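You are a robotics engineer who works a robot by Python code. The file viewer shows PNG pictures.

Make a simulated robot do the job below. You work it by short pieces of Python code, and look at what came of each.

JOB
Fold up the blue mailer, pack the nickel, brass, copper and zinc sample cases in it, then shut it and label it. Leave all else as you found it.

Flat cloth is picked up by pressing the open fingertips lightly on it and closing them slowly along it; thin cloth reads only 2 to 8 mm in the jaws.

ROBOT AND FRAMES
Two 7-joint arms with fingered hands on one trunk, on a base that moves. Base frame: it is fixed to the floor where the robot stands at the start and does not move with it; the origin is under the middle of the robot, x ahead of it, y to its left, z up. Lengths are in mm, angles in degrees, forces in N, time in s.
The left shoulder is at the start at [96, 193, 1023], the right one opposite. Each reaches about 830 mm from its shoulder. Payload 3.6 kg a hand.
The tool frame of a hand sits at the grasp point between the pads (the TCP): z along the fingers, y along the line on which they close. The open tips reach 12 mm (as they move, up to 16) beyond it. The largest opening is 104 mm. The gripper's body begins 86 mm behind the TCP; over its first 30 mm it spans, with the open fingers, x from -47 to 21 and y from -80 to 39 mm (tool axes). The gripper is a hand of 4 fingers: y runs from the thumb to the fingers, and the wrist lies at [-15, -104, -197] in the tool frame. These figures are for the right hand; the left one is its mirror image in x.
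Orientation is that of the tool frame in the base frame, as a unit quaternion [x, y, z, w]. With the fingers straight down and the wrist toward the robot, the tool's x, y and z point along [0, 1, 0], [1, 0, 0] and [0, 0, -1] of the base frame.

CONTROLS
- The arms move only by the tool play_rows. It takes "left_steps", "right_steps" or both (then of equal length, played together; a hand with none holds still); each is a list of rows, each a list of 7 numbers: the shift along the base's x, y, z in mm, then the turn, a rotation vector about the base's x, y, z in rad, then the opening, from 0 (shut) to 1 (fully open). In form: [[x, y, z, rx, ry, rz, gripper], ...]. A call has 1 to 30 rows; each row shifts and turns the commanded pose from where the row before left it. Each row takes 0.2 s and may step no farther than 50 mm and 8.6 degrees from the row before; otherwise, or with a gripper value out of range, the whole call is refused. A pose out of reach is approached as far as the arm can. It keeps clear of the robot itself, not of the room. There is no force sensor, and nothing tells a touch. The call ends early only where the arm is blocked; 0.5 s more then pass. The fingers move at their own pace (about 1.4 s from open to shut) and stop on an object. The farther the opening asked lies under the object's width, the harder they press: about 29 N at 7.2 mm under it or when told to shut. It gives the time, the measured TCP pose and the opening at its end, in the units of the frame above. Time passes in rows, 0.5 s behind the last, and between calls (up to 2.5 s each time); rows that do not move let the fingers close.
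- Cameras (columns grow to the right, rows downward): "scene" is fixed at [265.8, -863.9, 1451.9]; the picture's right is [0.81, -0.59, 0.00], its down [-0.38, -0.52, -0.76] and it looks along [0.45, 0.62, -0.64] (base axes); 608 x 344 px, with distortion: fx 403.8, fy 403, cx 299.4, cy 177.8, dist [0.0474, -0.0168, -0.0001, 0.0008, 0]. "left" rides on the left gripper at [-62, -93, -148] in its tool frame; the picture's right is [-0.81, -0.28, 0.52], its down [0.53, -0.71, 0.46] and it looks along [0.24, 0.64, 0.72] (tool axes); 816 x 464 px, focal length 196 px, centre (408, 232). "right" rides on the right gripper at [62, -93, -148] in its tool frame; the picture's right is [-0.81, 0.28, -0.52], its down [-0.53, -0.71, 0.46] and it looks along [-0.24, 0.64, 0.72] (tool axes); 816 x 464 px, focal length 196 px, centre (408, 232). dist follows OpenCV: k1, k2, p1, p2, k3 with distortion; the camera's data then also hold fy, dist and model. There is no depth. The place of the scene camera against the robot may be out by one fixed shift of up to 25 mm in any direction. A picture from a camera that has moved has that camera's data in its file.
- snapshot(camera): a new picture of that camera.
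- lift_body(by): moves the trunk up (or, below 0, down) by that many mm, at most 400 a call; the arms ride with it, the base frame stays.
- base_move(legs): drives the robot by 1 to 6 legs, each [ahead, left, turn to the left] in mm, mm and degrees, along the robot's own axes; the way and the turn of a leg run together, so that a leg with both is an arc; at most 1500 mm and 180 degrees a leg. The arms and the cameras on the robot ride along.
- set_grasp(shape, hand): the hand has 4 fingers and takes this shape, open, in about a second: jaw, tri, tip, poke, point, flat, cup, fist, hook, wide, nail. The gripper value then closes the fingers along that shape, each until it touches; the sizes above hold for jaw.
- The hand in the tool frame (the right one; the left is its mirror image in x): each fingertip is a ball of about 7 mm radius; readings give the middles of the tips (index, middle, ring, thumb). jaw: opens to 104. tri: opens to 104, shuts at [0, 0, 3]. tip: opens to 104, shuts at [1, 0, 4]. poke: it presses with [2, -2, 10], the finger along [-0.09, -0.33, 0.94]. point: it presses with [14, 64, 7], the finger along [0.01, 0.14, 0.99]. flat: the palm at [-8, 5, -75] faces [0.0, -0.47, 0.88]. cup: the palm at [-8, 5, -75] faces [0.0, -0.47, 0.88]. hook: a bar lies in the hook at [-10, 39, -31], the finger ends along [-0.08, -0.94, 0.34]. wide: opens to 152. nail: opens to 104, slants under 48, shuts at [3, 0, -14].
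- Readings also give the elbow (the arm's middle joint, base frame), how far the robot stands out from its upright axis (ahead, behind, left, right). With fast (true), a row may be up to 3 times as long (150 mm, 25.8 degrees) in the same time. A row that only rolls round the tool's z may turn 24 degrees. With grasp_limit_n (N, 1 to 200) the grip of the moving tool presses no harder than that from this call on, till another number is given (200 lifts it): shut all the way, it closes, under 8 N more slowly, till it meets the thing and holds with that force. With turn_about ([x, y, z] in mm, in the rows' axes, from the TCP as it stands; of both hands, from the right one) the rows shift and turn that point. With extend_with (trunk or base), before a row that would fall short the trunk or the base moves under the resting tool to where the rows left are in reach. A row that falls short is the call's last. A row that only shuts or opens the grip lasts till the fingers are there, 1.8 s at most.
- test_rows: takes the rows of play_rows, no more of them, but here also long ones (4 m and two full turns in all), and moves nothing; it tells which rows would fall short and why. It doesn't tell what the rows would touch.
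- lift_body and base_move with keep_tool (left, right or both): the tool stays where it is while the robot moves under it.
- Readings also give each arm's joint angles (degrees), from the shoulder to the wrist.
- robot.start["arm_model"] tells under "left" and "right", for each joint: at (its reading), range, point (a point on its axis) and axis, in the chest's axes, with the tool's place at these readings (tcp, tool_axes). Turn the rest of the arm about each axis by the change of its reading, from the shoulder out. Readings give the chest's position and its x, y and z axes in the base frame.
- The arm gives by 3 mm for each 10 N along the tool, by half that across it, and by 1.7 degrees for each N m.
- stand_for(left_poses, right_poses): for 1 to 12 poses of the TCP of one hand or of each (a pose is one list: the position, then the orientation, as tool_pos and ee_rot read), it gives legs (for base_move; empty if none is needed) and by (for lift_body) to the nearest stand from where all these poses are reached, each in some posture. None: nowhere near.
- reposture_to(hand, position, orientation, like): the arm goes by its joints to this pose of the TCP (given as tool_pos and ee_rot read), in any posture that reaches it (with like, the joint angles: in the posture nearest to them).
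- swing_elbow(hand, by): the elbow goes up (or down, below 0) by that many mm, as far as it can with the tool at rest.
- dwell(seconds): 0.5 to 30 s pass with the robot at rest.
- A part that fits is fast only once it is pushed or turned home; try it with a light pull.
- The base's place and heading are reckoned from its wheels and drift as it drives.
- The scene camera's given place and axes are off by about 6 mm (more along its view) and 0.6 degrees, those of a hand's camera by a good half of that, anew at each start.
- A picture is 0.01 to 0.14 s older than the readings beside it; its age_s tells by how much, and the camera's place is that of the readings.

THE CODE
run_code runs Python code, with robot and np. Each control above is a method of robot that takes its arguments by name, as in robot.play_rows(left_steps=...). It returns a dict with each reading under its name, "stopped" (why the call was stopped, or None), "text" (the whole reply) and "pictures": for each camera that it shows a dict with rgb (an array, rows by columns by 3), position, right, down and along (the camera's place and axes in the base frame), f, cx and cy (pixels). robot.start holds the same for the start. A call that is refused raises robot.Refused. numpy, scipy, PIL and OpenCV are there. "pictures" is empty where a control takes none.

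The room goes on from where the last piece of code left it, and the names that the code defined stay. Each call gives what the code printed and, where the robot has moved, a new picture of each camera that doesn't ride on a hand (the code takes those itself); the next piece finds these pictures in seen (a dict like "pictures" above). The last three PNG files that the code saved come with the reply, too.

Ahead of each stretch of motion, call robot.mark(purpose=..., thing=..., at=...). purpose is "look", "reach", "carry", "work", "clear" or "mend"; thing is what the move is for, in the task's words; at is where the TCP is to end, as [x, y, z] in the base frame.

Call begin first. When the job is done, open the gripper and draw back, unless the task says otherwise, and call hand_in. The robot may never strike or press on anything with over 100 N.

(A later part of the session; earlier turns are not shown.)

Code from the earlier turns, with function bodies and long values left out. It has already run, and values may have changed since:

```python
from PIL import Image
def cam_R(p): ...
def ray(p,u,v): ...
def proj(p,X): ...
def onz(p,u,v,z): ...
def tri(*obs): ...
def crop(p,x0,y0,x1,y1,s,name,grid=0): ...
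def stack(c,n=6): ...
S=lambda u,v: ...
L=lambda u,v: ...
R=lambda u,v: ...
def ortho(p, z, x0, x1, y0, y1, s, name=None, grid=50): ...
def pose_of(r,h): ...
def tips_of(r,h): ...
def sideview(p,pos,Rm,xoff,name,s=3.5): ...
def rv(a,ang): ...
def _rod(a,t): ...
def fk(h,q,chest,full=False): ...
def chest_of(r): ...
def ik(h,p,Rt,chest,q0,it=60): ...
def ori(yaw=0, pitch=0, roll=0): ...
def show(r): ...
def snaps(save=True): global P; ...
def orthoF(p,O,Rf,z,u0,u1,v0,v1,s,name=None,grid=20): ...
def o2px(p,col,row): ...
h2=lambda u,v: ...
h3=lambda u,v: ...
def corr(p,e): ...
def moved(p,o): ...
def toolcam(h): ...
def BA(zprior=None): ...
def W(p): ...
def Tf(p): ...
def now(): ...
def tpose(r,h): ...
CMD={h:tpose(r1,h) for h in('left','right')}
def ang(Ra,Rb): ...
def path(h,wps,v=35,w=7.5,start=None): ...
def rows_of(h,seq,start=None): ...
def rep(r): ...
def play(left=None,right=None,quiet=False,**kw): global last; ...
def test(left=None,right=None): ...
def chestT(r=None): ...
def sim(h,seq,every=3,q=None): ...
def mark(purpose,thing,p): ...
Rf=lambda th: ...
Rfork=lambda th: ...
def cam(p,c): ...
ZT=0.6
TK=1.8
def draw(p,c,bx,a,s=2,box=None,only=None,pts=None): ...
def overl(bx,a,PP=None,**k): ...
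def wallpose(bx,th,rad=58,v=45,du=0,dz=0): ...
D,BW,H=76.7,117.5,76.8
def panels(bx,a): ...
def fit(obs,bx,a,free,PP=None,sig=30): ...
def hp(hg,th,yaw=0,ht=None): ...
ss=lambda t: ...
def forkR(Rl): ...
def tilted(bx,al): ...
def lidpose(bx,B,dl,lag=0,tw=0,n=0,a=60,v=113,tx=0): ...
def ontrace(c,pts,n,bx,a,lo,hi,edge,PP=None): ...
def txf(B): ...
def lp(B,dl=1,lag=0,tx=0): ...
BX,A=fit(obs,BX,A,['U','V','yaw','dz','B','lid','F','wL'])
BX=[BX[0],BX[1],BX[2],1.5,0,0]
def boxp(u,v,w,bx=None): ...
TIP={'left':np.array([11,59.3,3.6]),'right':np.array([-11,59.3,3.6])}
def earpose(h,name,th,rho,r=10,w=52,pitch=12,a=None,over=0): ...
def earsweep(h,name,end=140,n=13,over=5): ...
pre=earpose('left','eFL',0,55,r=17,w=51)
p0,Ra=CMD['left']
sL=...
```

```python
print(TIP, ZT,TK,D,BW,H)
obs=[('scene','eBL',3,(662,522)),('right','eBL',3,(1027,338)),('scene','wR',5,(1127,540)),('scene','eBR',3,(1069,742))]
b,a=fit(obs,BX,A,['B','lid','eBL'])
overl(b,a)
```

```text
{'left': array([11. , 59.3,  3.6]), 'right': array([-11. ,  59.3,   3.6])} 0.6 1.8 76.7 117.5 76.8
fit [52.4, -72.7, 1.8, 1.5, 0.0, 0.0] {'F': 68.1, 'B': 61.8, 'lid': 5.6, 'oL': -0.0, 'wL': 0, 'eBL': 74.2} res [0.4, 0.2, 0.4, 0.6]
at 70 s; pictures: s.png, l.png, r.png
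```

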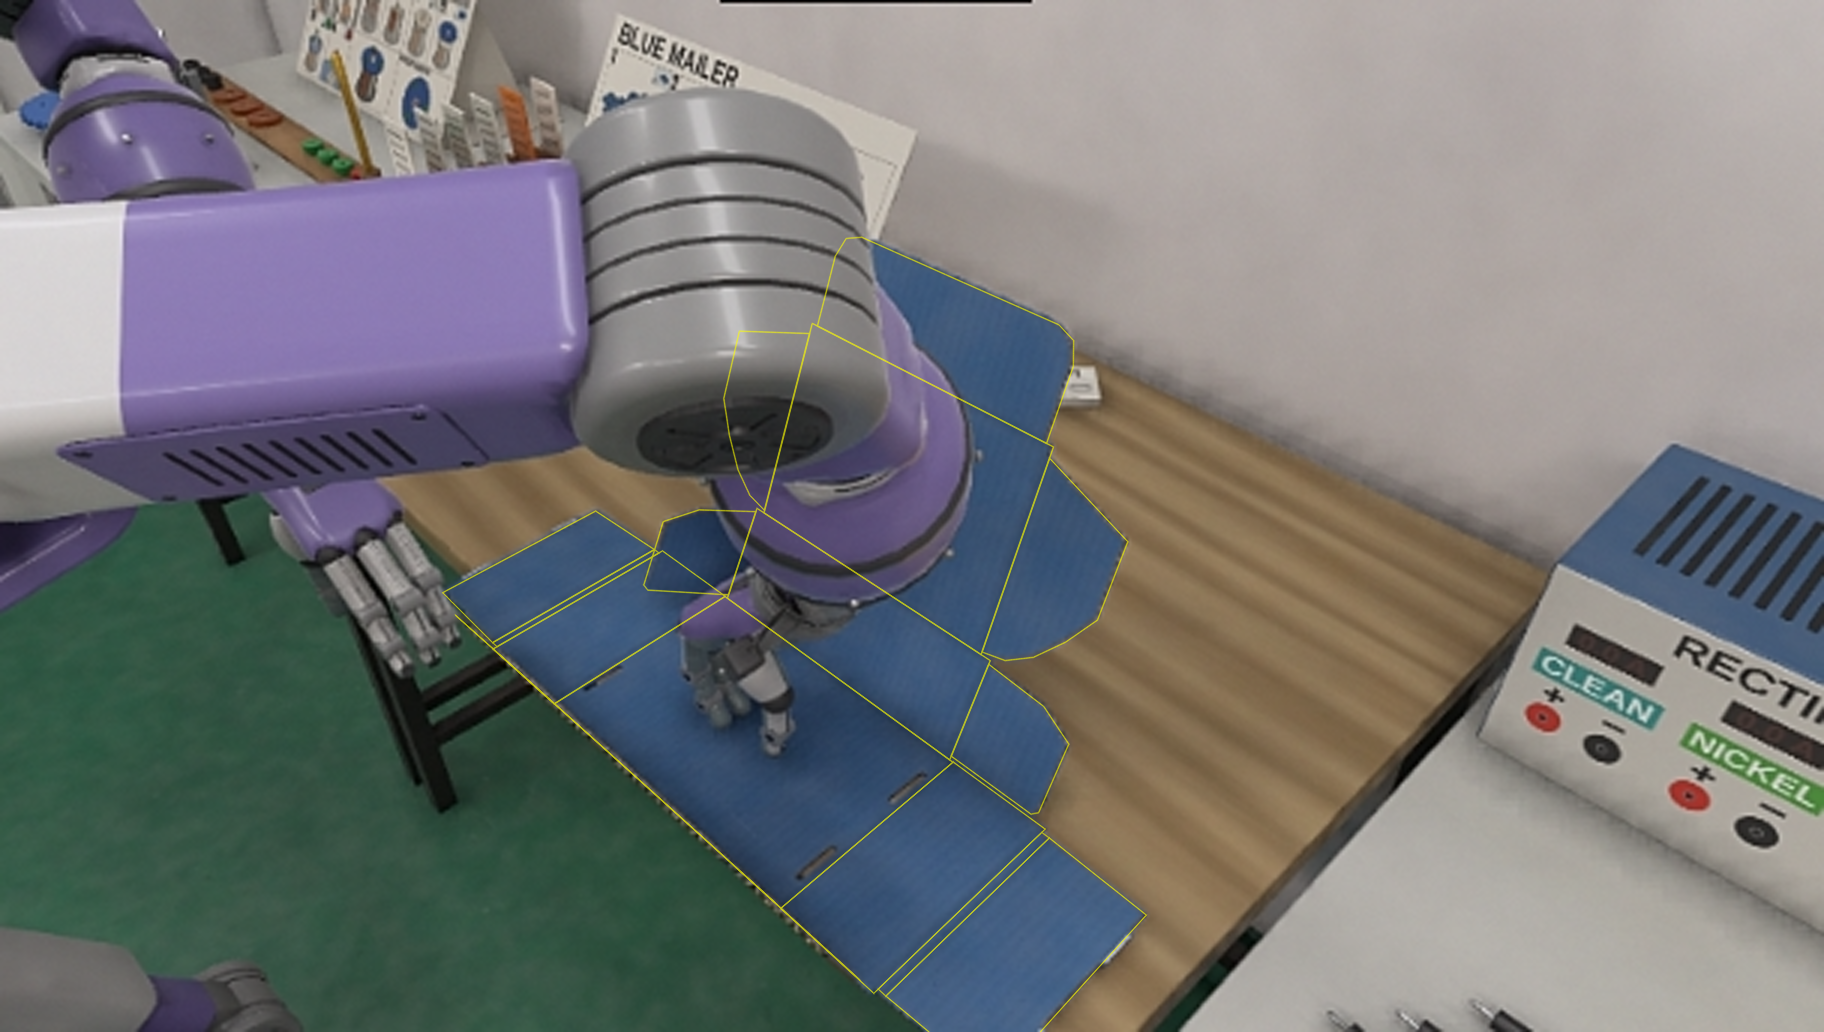

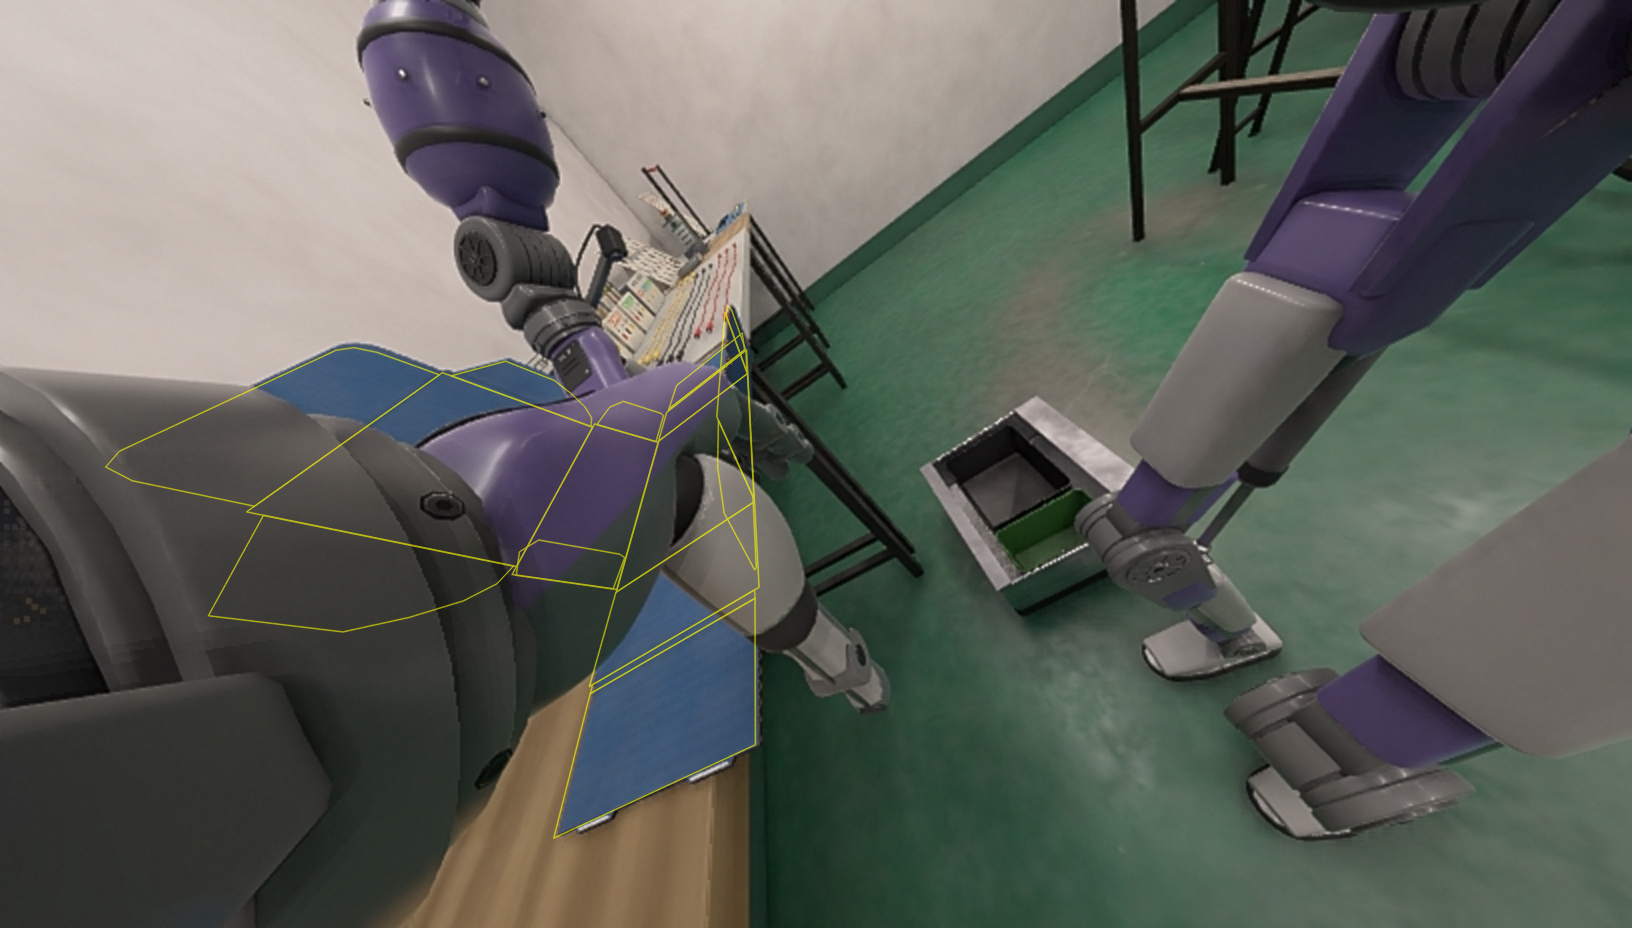

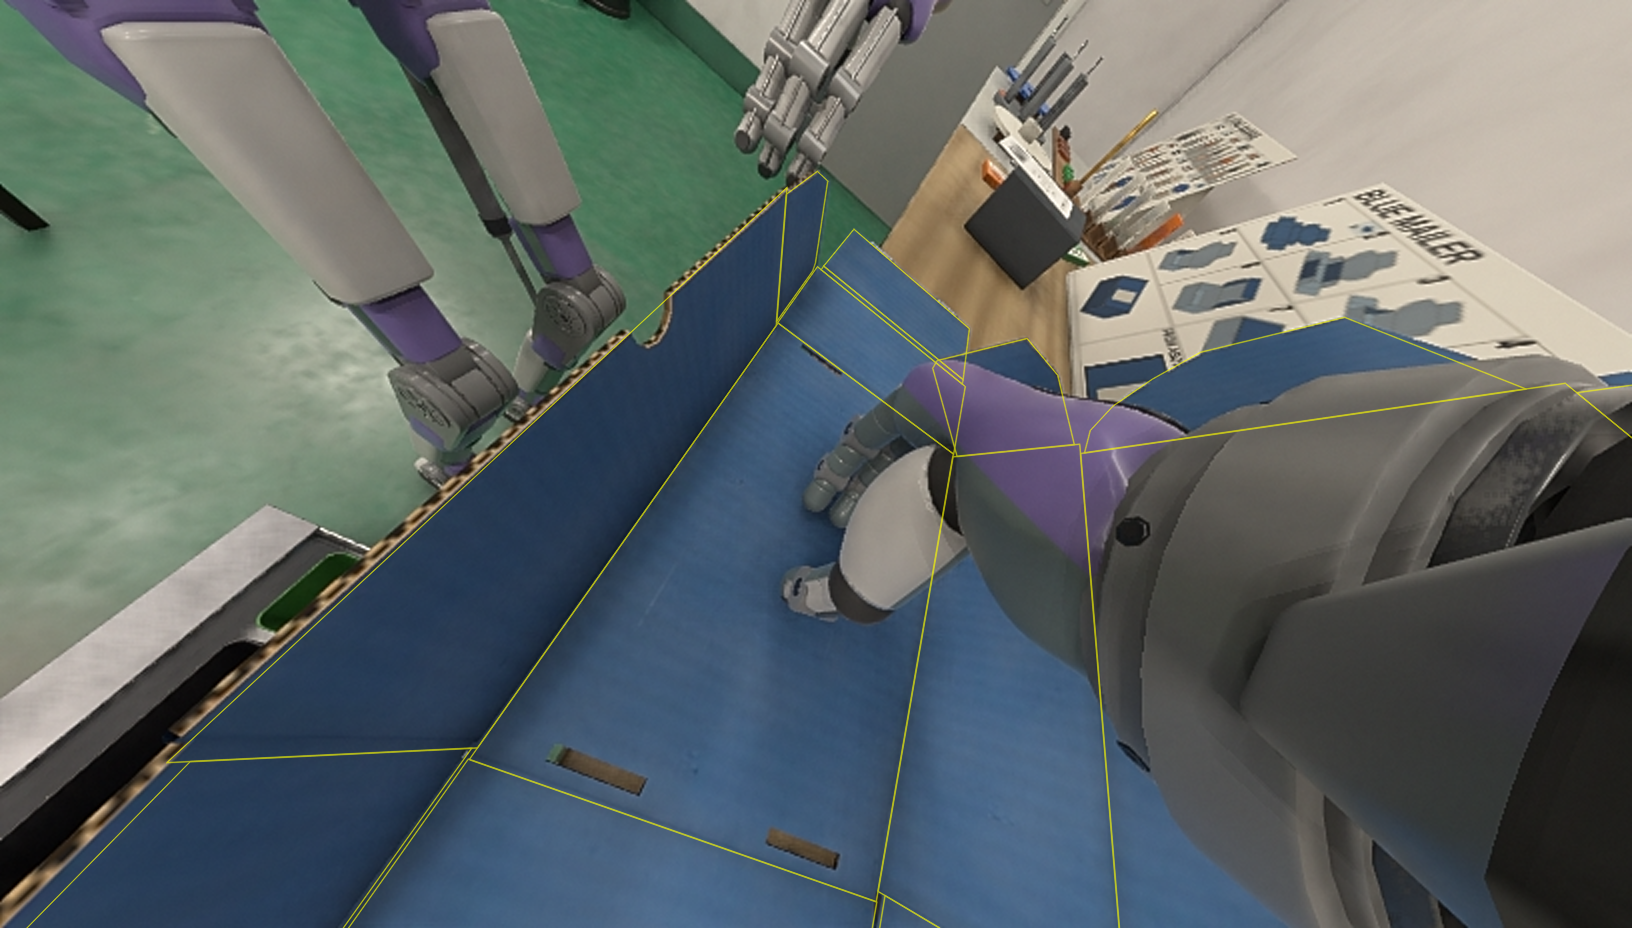

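```python
A=a
RING={'left':np.array([28,60,0.]),'right':np.array([-28,60,0.])}
Rh=ori(BX[2]-90,12)
def wallF(th,rho,v,r=8.5):
    t=np.radians(th); c=boxp(-D-rho*np.cos(t)-r*np.sin(t),v,1.5+1.5+rho*np.sin(t)-r*np.cos(t)); return c-Rh@RING['left']
p1=boxp(-124,100,58)-Rh@RING['left']
s=path('left',[(p1,Rh,1.),(wallF(90,62,95),Rh,1.),(wallF(112,62,95),Rh,1.),(wallF(125,62,95),Rh,1.,1),(wallF(134,62,95),Rh,1.,1)],v=25)
print(len(s)); sim('left',s,2); test(left=s)
```

```text
8
   left 0 [-102.  118.   43.] [109, 39, -137, 130, -4, -16, 66] e 0 0 mg 10 el [-50. 490. 386.] wr [-92. 261. 214.]
   left 2 [-104.   81.   46.] [98, 38, -122, 129, 21, -23, 39] e 0 0 mg 15 el [-56. 483. 342.] wr [-94. 225. 217.]
   left 4 [-65.  77.  53.] [95, 40, -113, 124, 47, -22, 13] e 0 0 mg 20 el [-63. 489. 333.] wr [-55. 221. 224.]
   left 6 [-28.  79.  46.] [87, 41, -101, 116, 68, -26, -12] e 0 0 mg 28 el [-77. 491. 306.] wr [-18. 222. 217.]
   left 7 [-20.  79.  41.] [81, 41, -94, 114, 71, -30, -19] e 0 0 mg 30 el [-88. 491. 287.] wr [ -9. 222. 212.]
TEST: every row is in reach
left fingertips at the last pose, as now bent (base frame): [[418.0, -269.0, 851.0], [435.0, -267.0, 850.0], [451.0, -263.0, 854.0], [403.0, -155.0, 827.0]]
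at 72 s; pictures: scene
```

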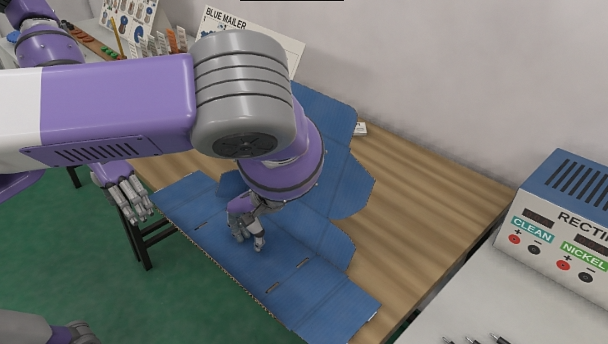

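```python
mark('work','front wall of the blue mailer',s[-1][0])
r=play(left=s)
P=snaps(True); Pa=P
overl(BX,dict(A,F=134))
```

```text
t 74.3 stopped: None
  left [-21.4  77.3  41.4] err [-1.4 -1.5  0.4] 0.3deg w 97.1 jaw q [115, 28, -135, 114, -13, -5, 86]
    tips [[-26.3, 18.8, 51.3], [-9.1, 19.4, 49.7], [5.7, 19.7, 54.5], [-22.7, 134.9, 27.1]]
  right [ 47.5 -79.8  17.8] err [-0.1  1.1  6.8] 0.7deg w 32.0 jaw q [-53, 139, 27, 98, -21, 26, 79]
    tips [[40.2, -57.0, 11.9], [57.3, -56.3, 11.3], [74.9, -54.3, 15.9], [47.7, -103.6, 17.5]]
  text: ["left joints allow a turn about the tool's z of: [230.0, -150.0]"]
at 74 s; pictures: scene, s.png, l.png, r.png
```

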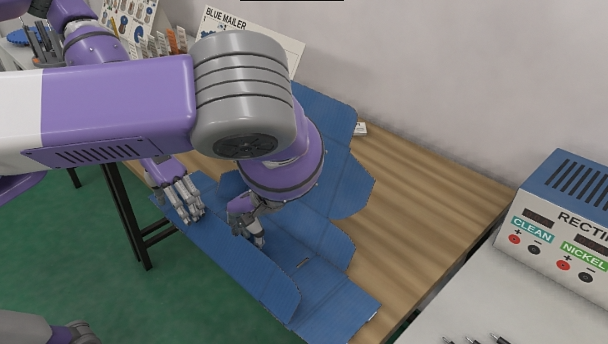

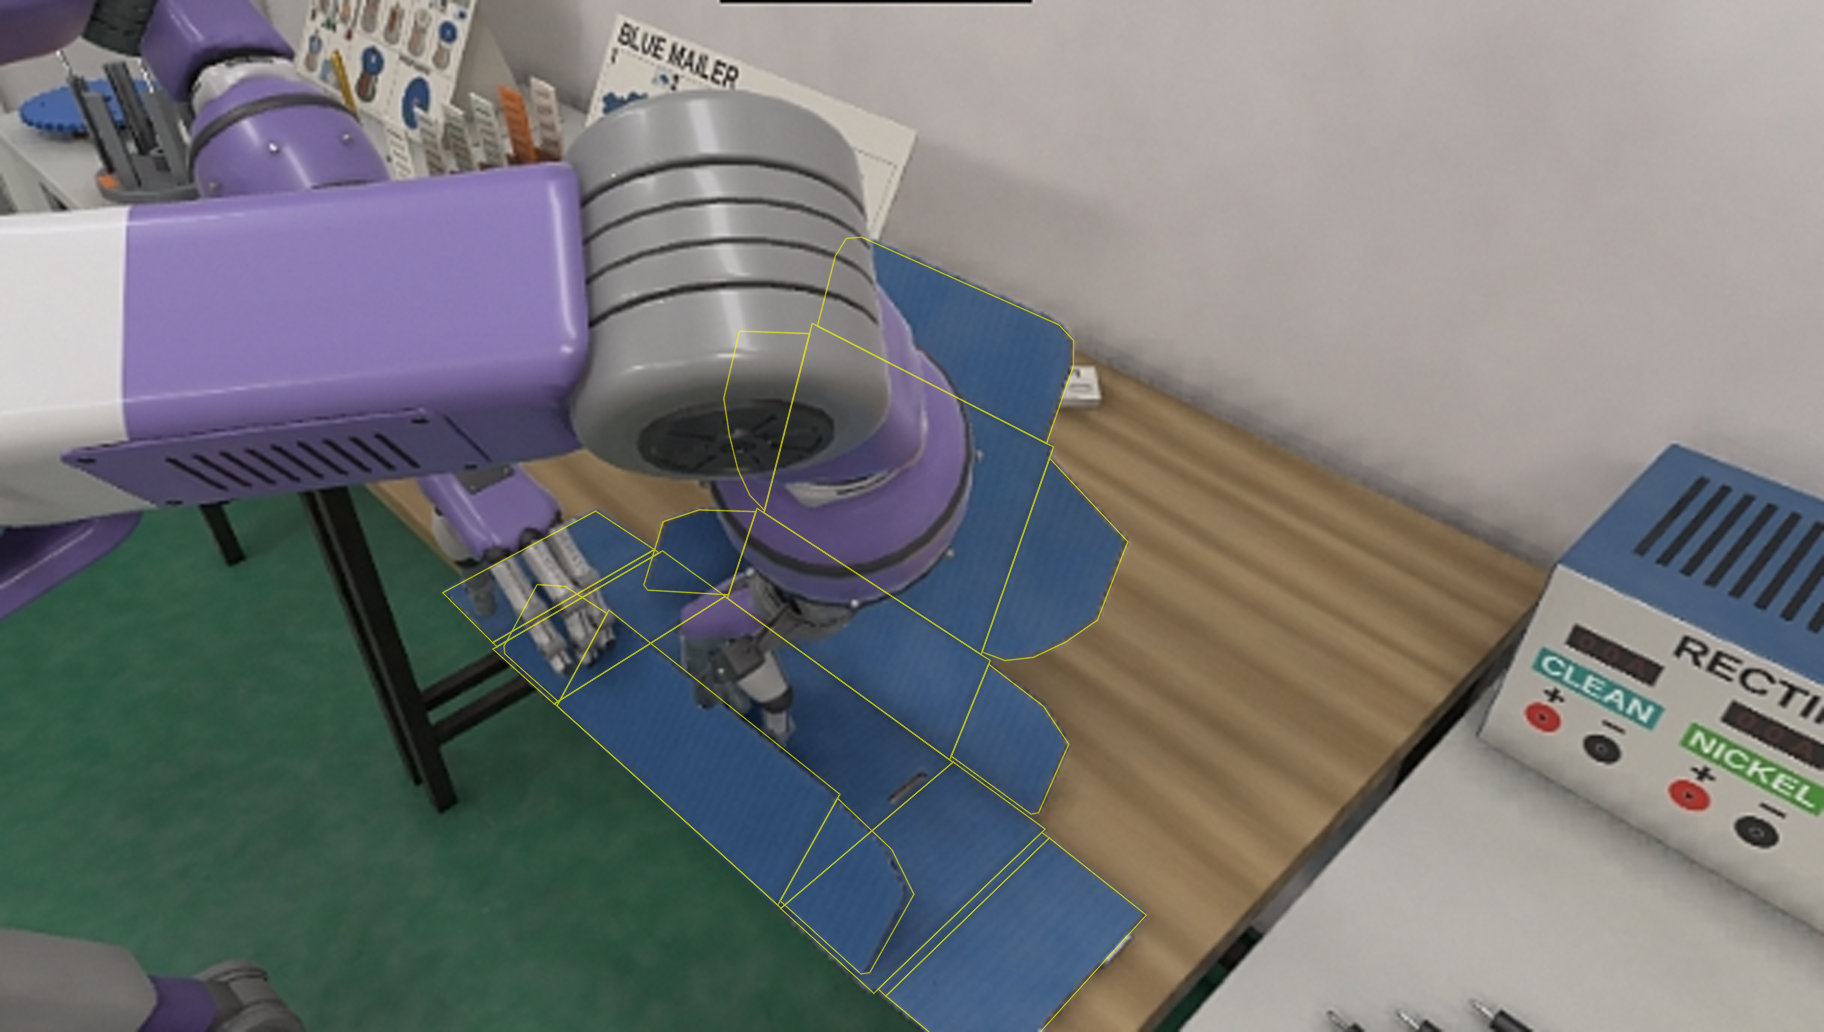

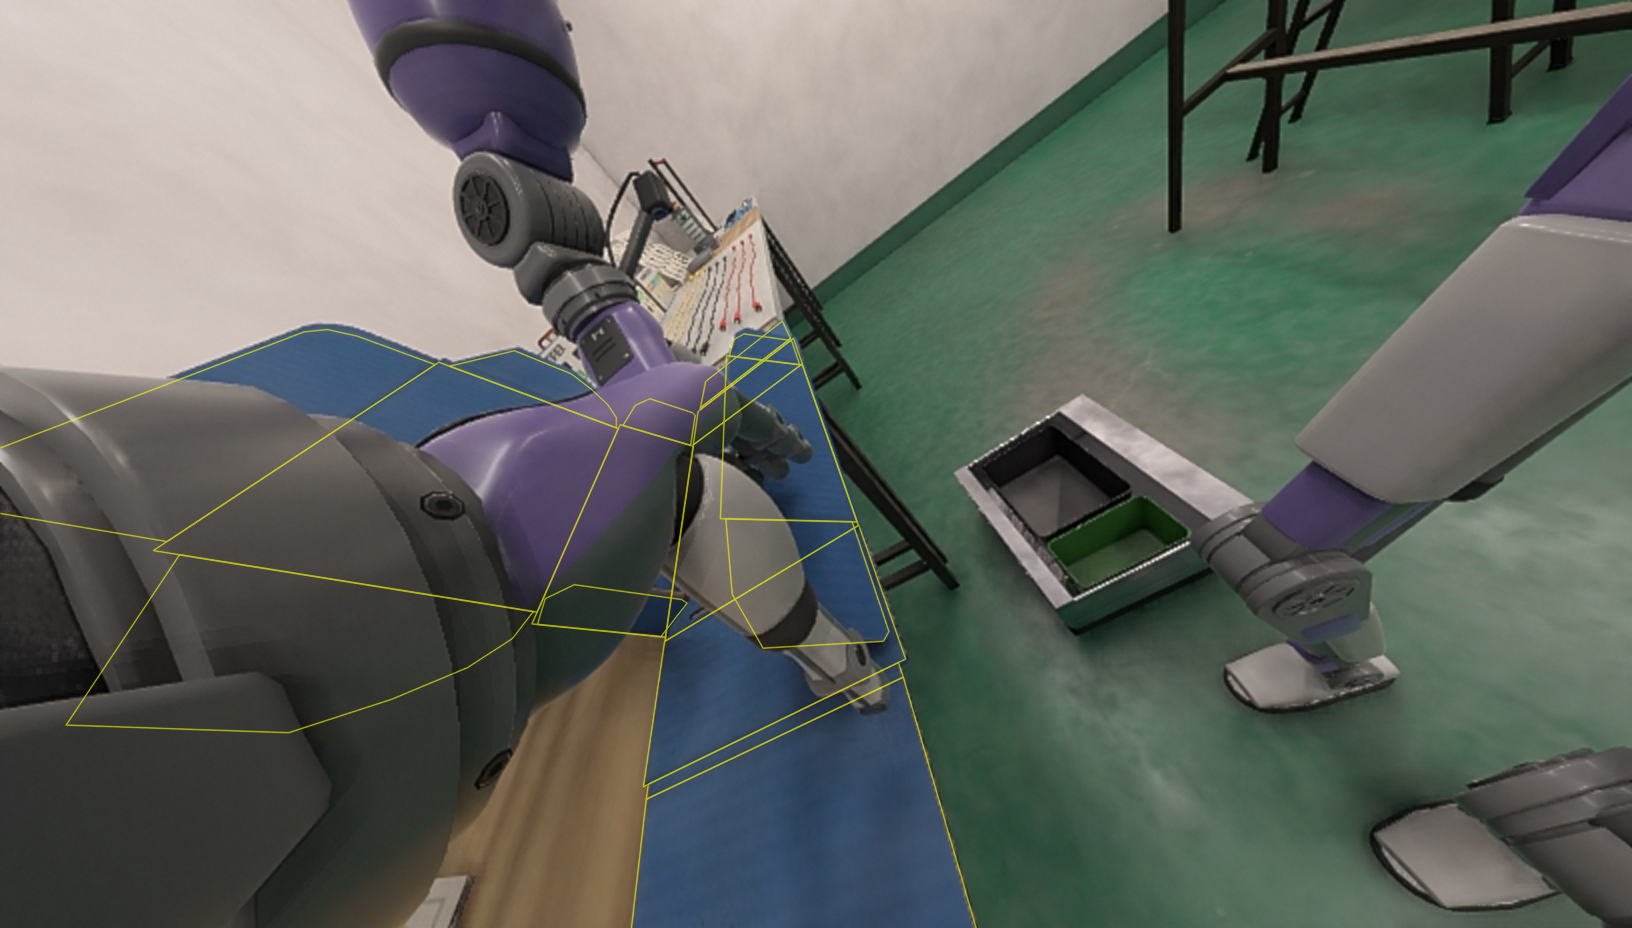

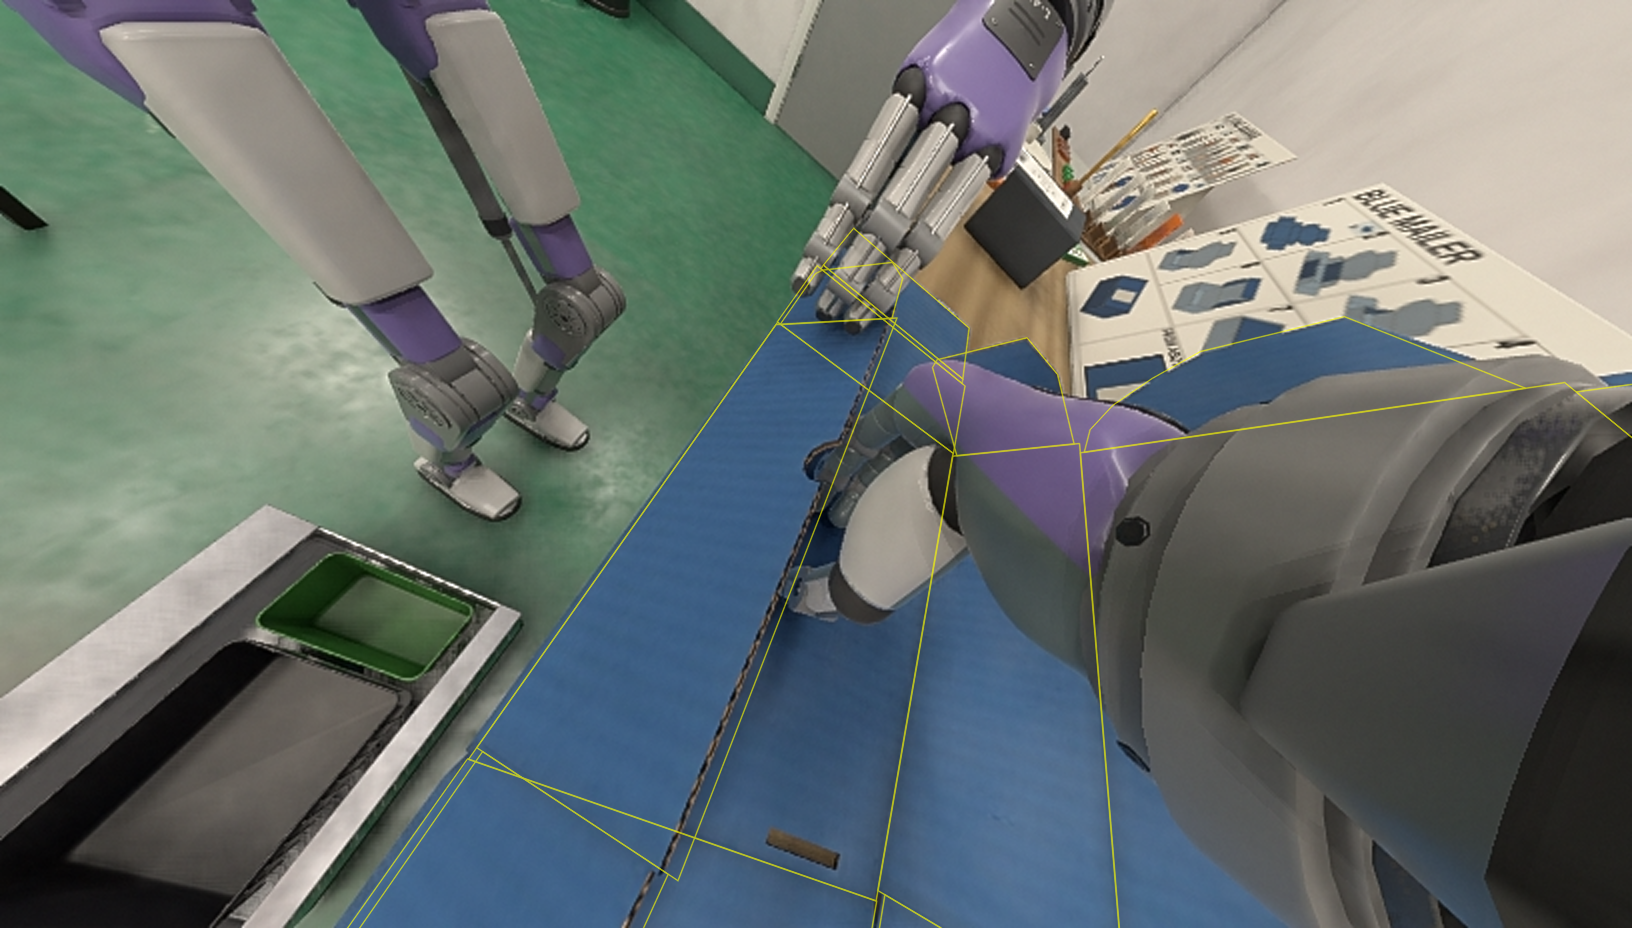

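```python
s=path('left',[(wallF(142,62,95),Rh,1.,2)])
mark('work','front wall of the blue mailer',s[-1][0])
r=play(left=s+[s[-1]]*10)
Pb=snaps(False)
pe,Re=earpose('left','eFL',0,55,r=14,w=51,a=dict(A,F=70))
s=path('left',[(wallF(112,62,95),Rh,1.,2),(wallF(90,62,97),Rh,1.,1),(boxp(-121,110,58)-Rh@RING['left'],Rh,1.,2),(pe,Re,1.,3)])
mark('reach','front-left ear of the blue mailer',s[-1][0])
r=play(left=s)
P=snaps(False)
overl(BX,dict(A,F=77))
Image.fromarray(draw(Pb['right'],'right',BX,dict(A,F=137),2)).save('l.png')
```

```text
t 77.0 stopped: None
  left [-14.   77.4  39.1] err [-0.7 -1.7  3.7] 1.0deg w 97.1 jaw q [113, 28, -134, 113, -13, -4, 86]
    tips [[-19.2, 19.0, 49.6], [-2.0, 19.6, 48.0], [15.7, 19.0, 52.8], [-15.0, 134.8, 24.2]]
  right [ 47.6 -79.7  17.7] err [-0.1  1.2  6.7] 0.8deg w 32.0 jaw q [-53, 139, 27, 98, -21, 26, 80]
    tips [[40.3, -56.8, 11.9], [57.4, -56.2, 11.2], [75.0, -54.4, 15.8], [47.6, -103.5, 17.4]]
  text: ["left joints allow a turn about the tool's z of: [240.0, -160.0]"]
t 79.1 stopped: None
  left [-92.6 150.8  44.3] err [-0.9 -0.5  2.1] 0.2deg w 97.1 jaw q [115, 43, -144, 130, -21, -11, 81]
    tips [[-97.1, 92.3, 54.2], [-79.9, 93.1, 52.6], [-62.8, 94.6, 55.1], [-94.2, 208.4, 30.0]]
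  right [ 47.4 -79.5  17.9] err [-0.3  1.3  6.9] 0.9deg w 31.6 jaw q [-53, 139, 27, 97, -21, 26, 79]
    tips [[40.0, -56.7, 12.1], [57.1, -56.1, 11.5], [74.7, -54.1, 16.1], [47.5, -103.4, 17.5]]
  text: ["left joints allow a turn about the tool's z of: [210.0, -130.0]"]
at 79 s; pictures: scene, s.png, r.png, l.png
```

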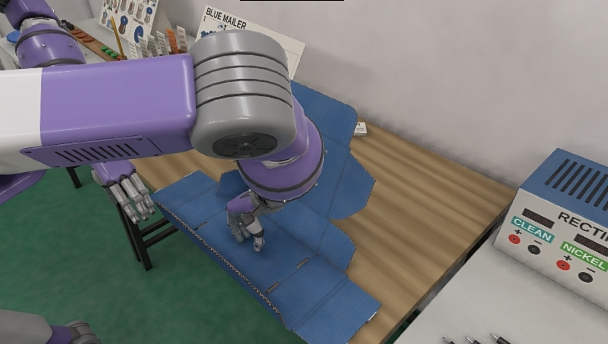

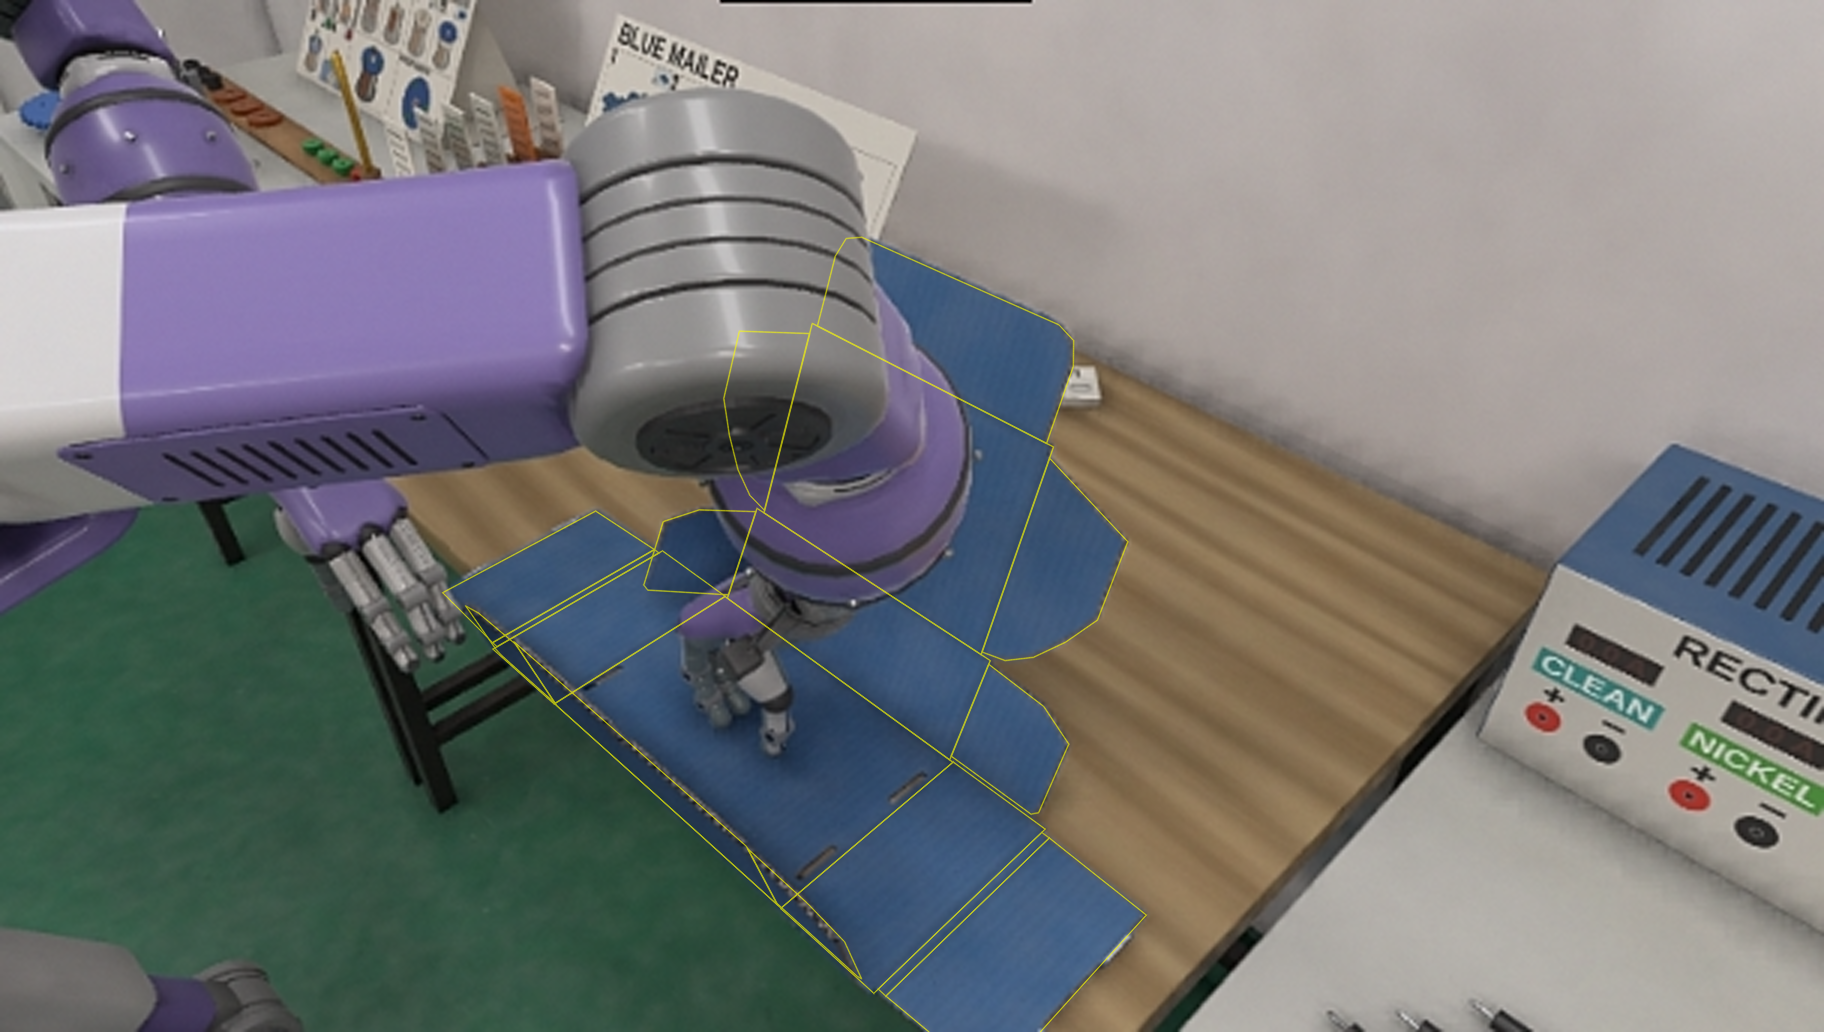

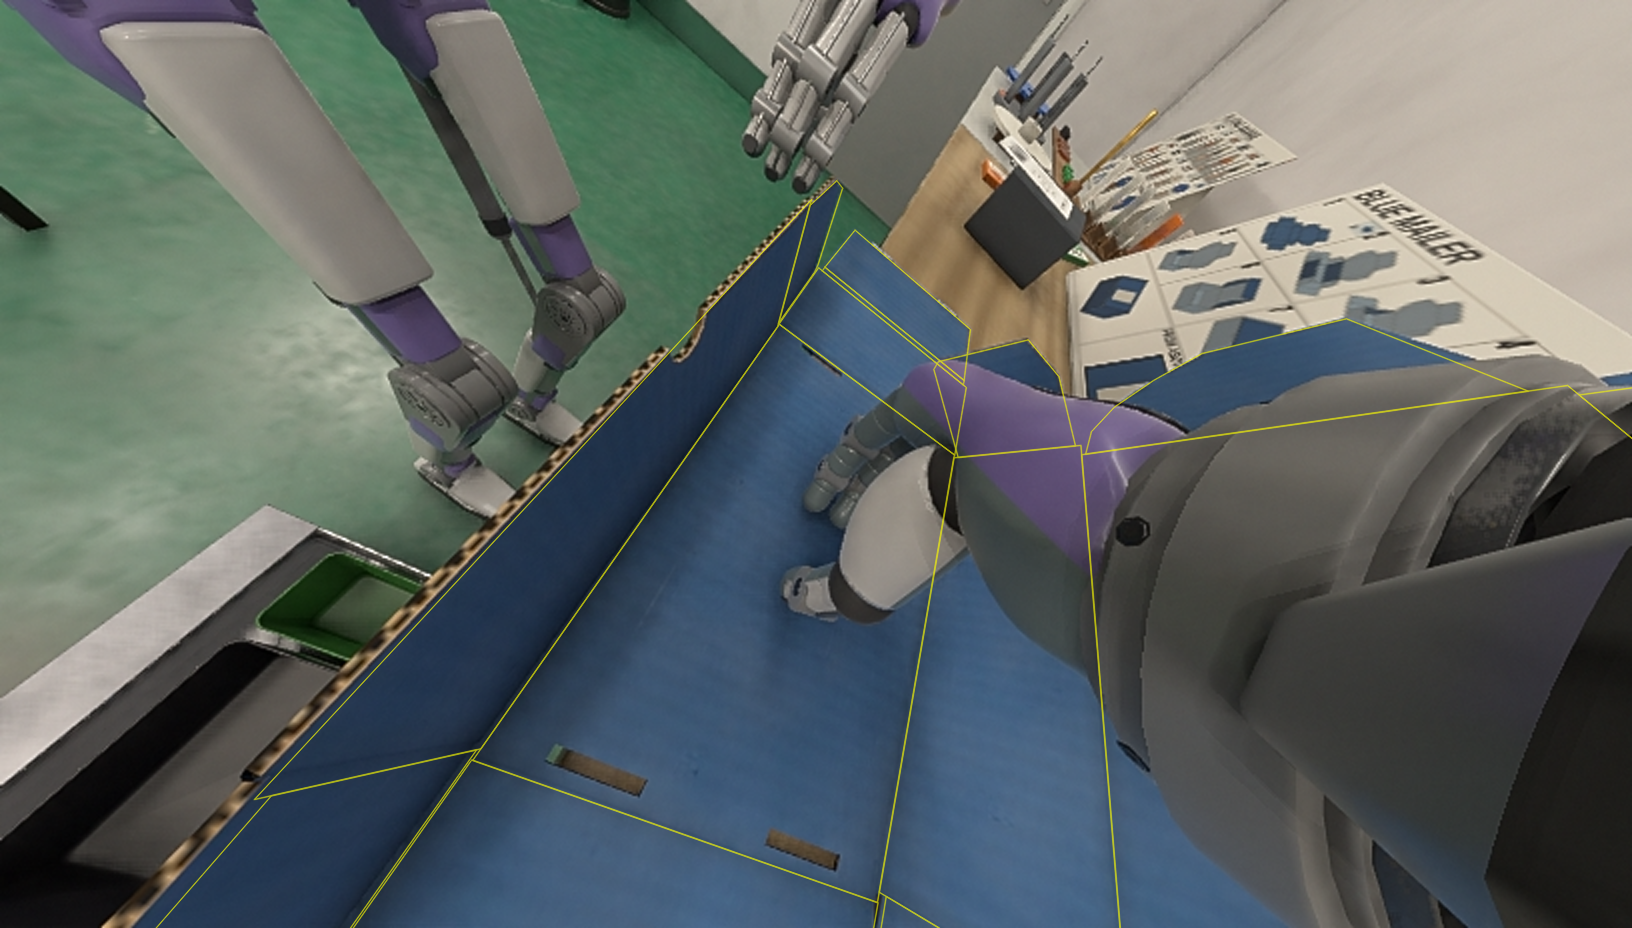

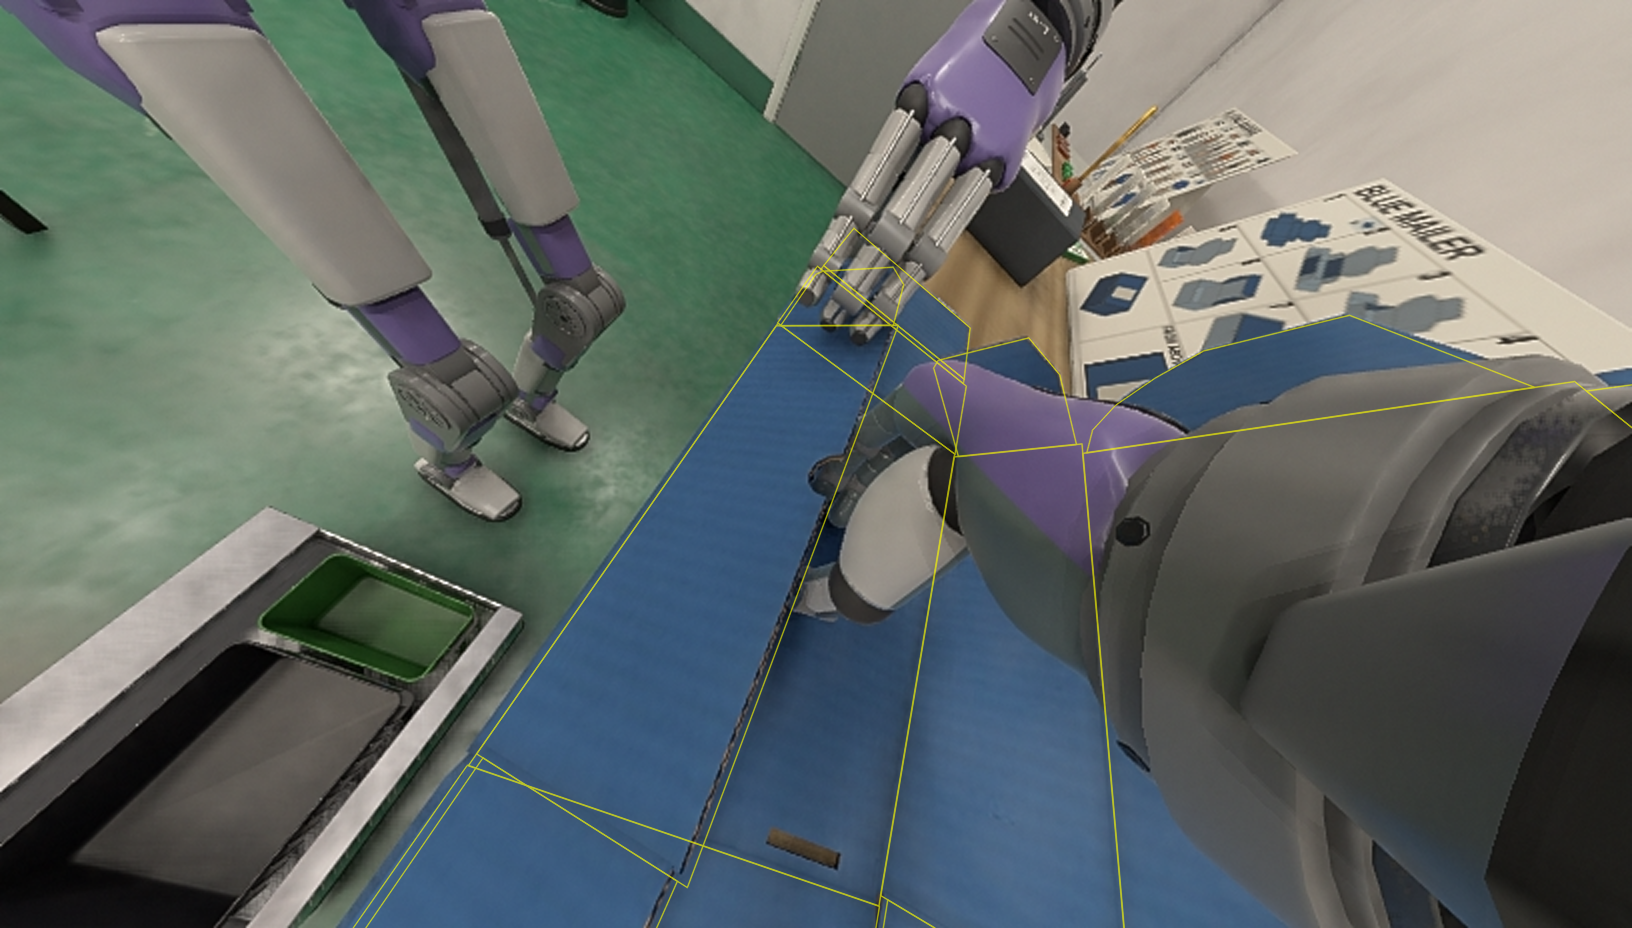

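```python
A['F']=76.5
def earsweep2(h,name,end=134,n=10):
    out=[]; wall=name[1]
    for th in np.linspace(0,end,n+1)[1:]:
        rho=np.interp(th,[0,45,90,135],[55,46,50,62]); aa=dict(A); aa[wall]=A[wall]+np.interp(th,[0,20,50,90,135],[0,6,7,0,-7])
        out.append((*earpose(h,name,th,rho,r=8.5,a=aa,w=np.interp(th,[0,60,135],[51,44,40]),pitch=np.interp(th,[0,60,135],[12,10,9])),1.))
    return out
sL=earsweep2('left','eFL')
for p,Rm,g in sL: print(p.round(), (rv([0,0,1],-BX[2])@(p+Rm@TIP['left']-boxp(0,0,0))).round(), (p+Rm@[0,-60,2]).round())
test(left=sL)
```

```text
[-62. 154.  41.] [-97. 171.  49.] [-64. 212.  27.]
[-47. 153.  40.] [-81. 170.  48.] [-48. 211.  26.]
[-33. 148.  39.] [-68. 164.  46.] [-35. 207.  26.]
[-20. 141.  38.] [-55. 157.  45.] [-22. 200.  25.]
[-10. 132.  37.] [-45. 147.  44.] [-11. 190.  25.]
[ -2. 119.  36.] [-37. 134.  43.] [ -4. 177.  24.]
[  2. 106.  36.] [-33. 121.  42.] [  1. 165.  24.]
[ 7. 96. 35.] [-29. 111.  41.] [  5. 155.  24.]
[ 9. 85. 35.] [-27.  99.  41.] [  7. 143.  23.]
[ 8. 71. 34.] [-29.  86.  40.] [  7. 130.  23.]
TEST: every row is in reach
left fingertips at the last pose, as now bent (base frame): [[447.0, -273.0, 841.0], [464.0, -270.0, 840.0], [481.0, -267.0, 843.0], [432.0, -157.0, 824.0]]
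at 81 s; pictures: scene
```

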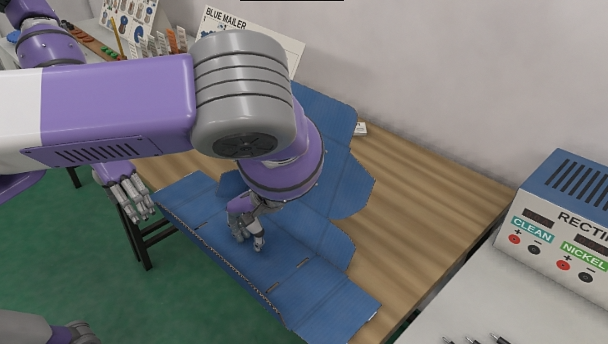

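```python
mark('work','front-left ear of the blue mailer',sL[-1][0])
r=play(left=sL)
Pb=snaps(False)
pe=boxp(-22,150,62)-Rh@TIP['left']
s=path('left',[(sL[-3][0]+[3,0,2],sL[-3][1],1.,1),(pe,Rh,1.,3)])
mark('clear','front-left ear of the blue mailer',s[-1][0])
r=play(left=s)
P=snaps(False)
overl(BX,dict(A,eFL=74))
Image.fromarray(draw(Pb['right'],'right',BX,dict(A,F=69.5,eFL=134),2)).save('l.png')
```

```text
t 83.6 stopped: None
  left [ 5.5 74.1 35.8] err [-2.9  3.2  1.5] 0.3deg w 97.1 jaw q [116, 23, -136, 108, -10, -2, 88]
    tips [[1.0, 15.2, 42.7], [18.2, 16.0, 41.1], [37.1, 17.8, 43.9], [3.8, 132.3, 24.4]]
  right [ 50.8 -81.4  16.7] err [ 3.1 -0.5  5.7] 0.6deg w 32.6 jaw q [-54, 139, 27, 97, -21, 26, 79]
    tips [[43.3, -60.0, 11.5], [61.1, -59.6, 10.1], [78.3, -56.1, 15.0], [50.8, -105.2, 16.5]]
  text: ["left joints allow a turn about the tool's z of: [290.0, -160.0]"]
t 84.9 stopped: None
  left [ 13.5 133.5  55.4] err [ 0.5 -1.5  2.2] 0.3deg w 97.2 jaw q [118, 37, -136, 112, -13, 6, 83]
    tips [[9.0, 74.9, 64.8], [26.2, 75.6, 63.2], [43.7, 74.8, 67.5], [11.9, 191.2, 41.6]]
  right [ 48.9 -81.2  16.6] err [ 1.3 -0.4  5.6] 0.7deg w 32.3 jaw q [-53, 139, 27, 97, -21, 26, 79]
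    tips [[42.8, -58.6, 10.4], [59.2, -59.4, 10.0], [76.4, -55.9, 14.9], [49.0, -105.0, 16.3]]
  text: ["left joints allow a turn about the tool's z of: [270.0, -160.0]"]
at 85 s; pictures: scene, s.png, r.png, l.png
```

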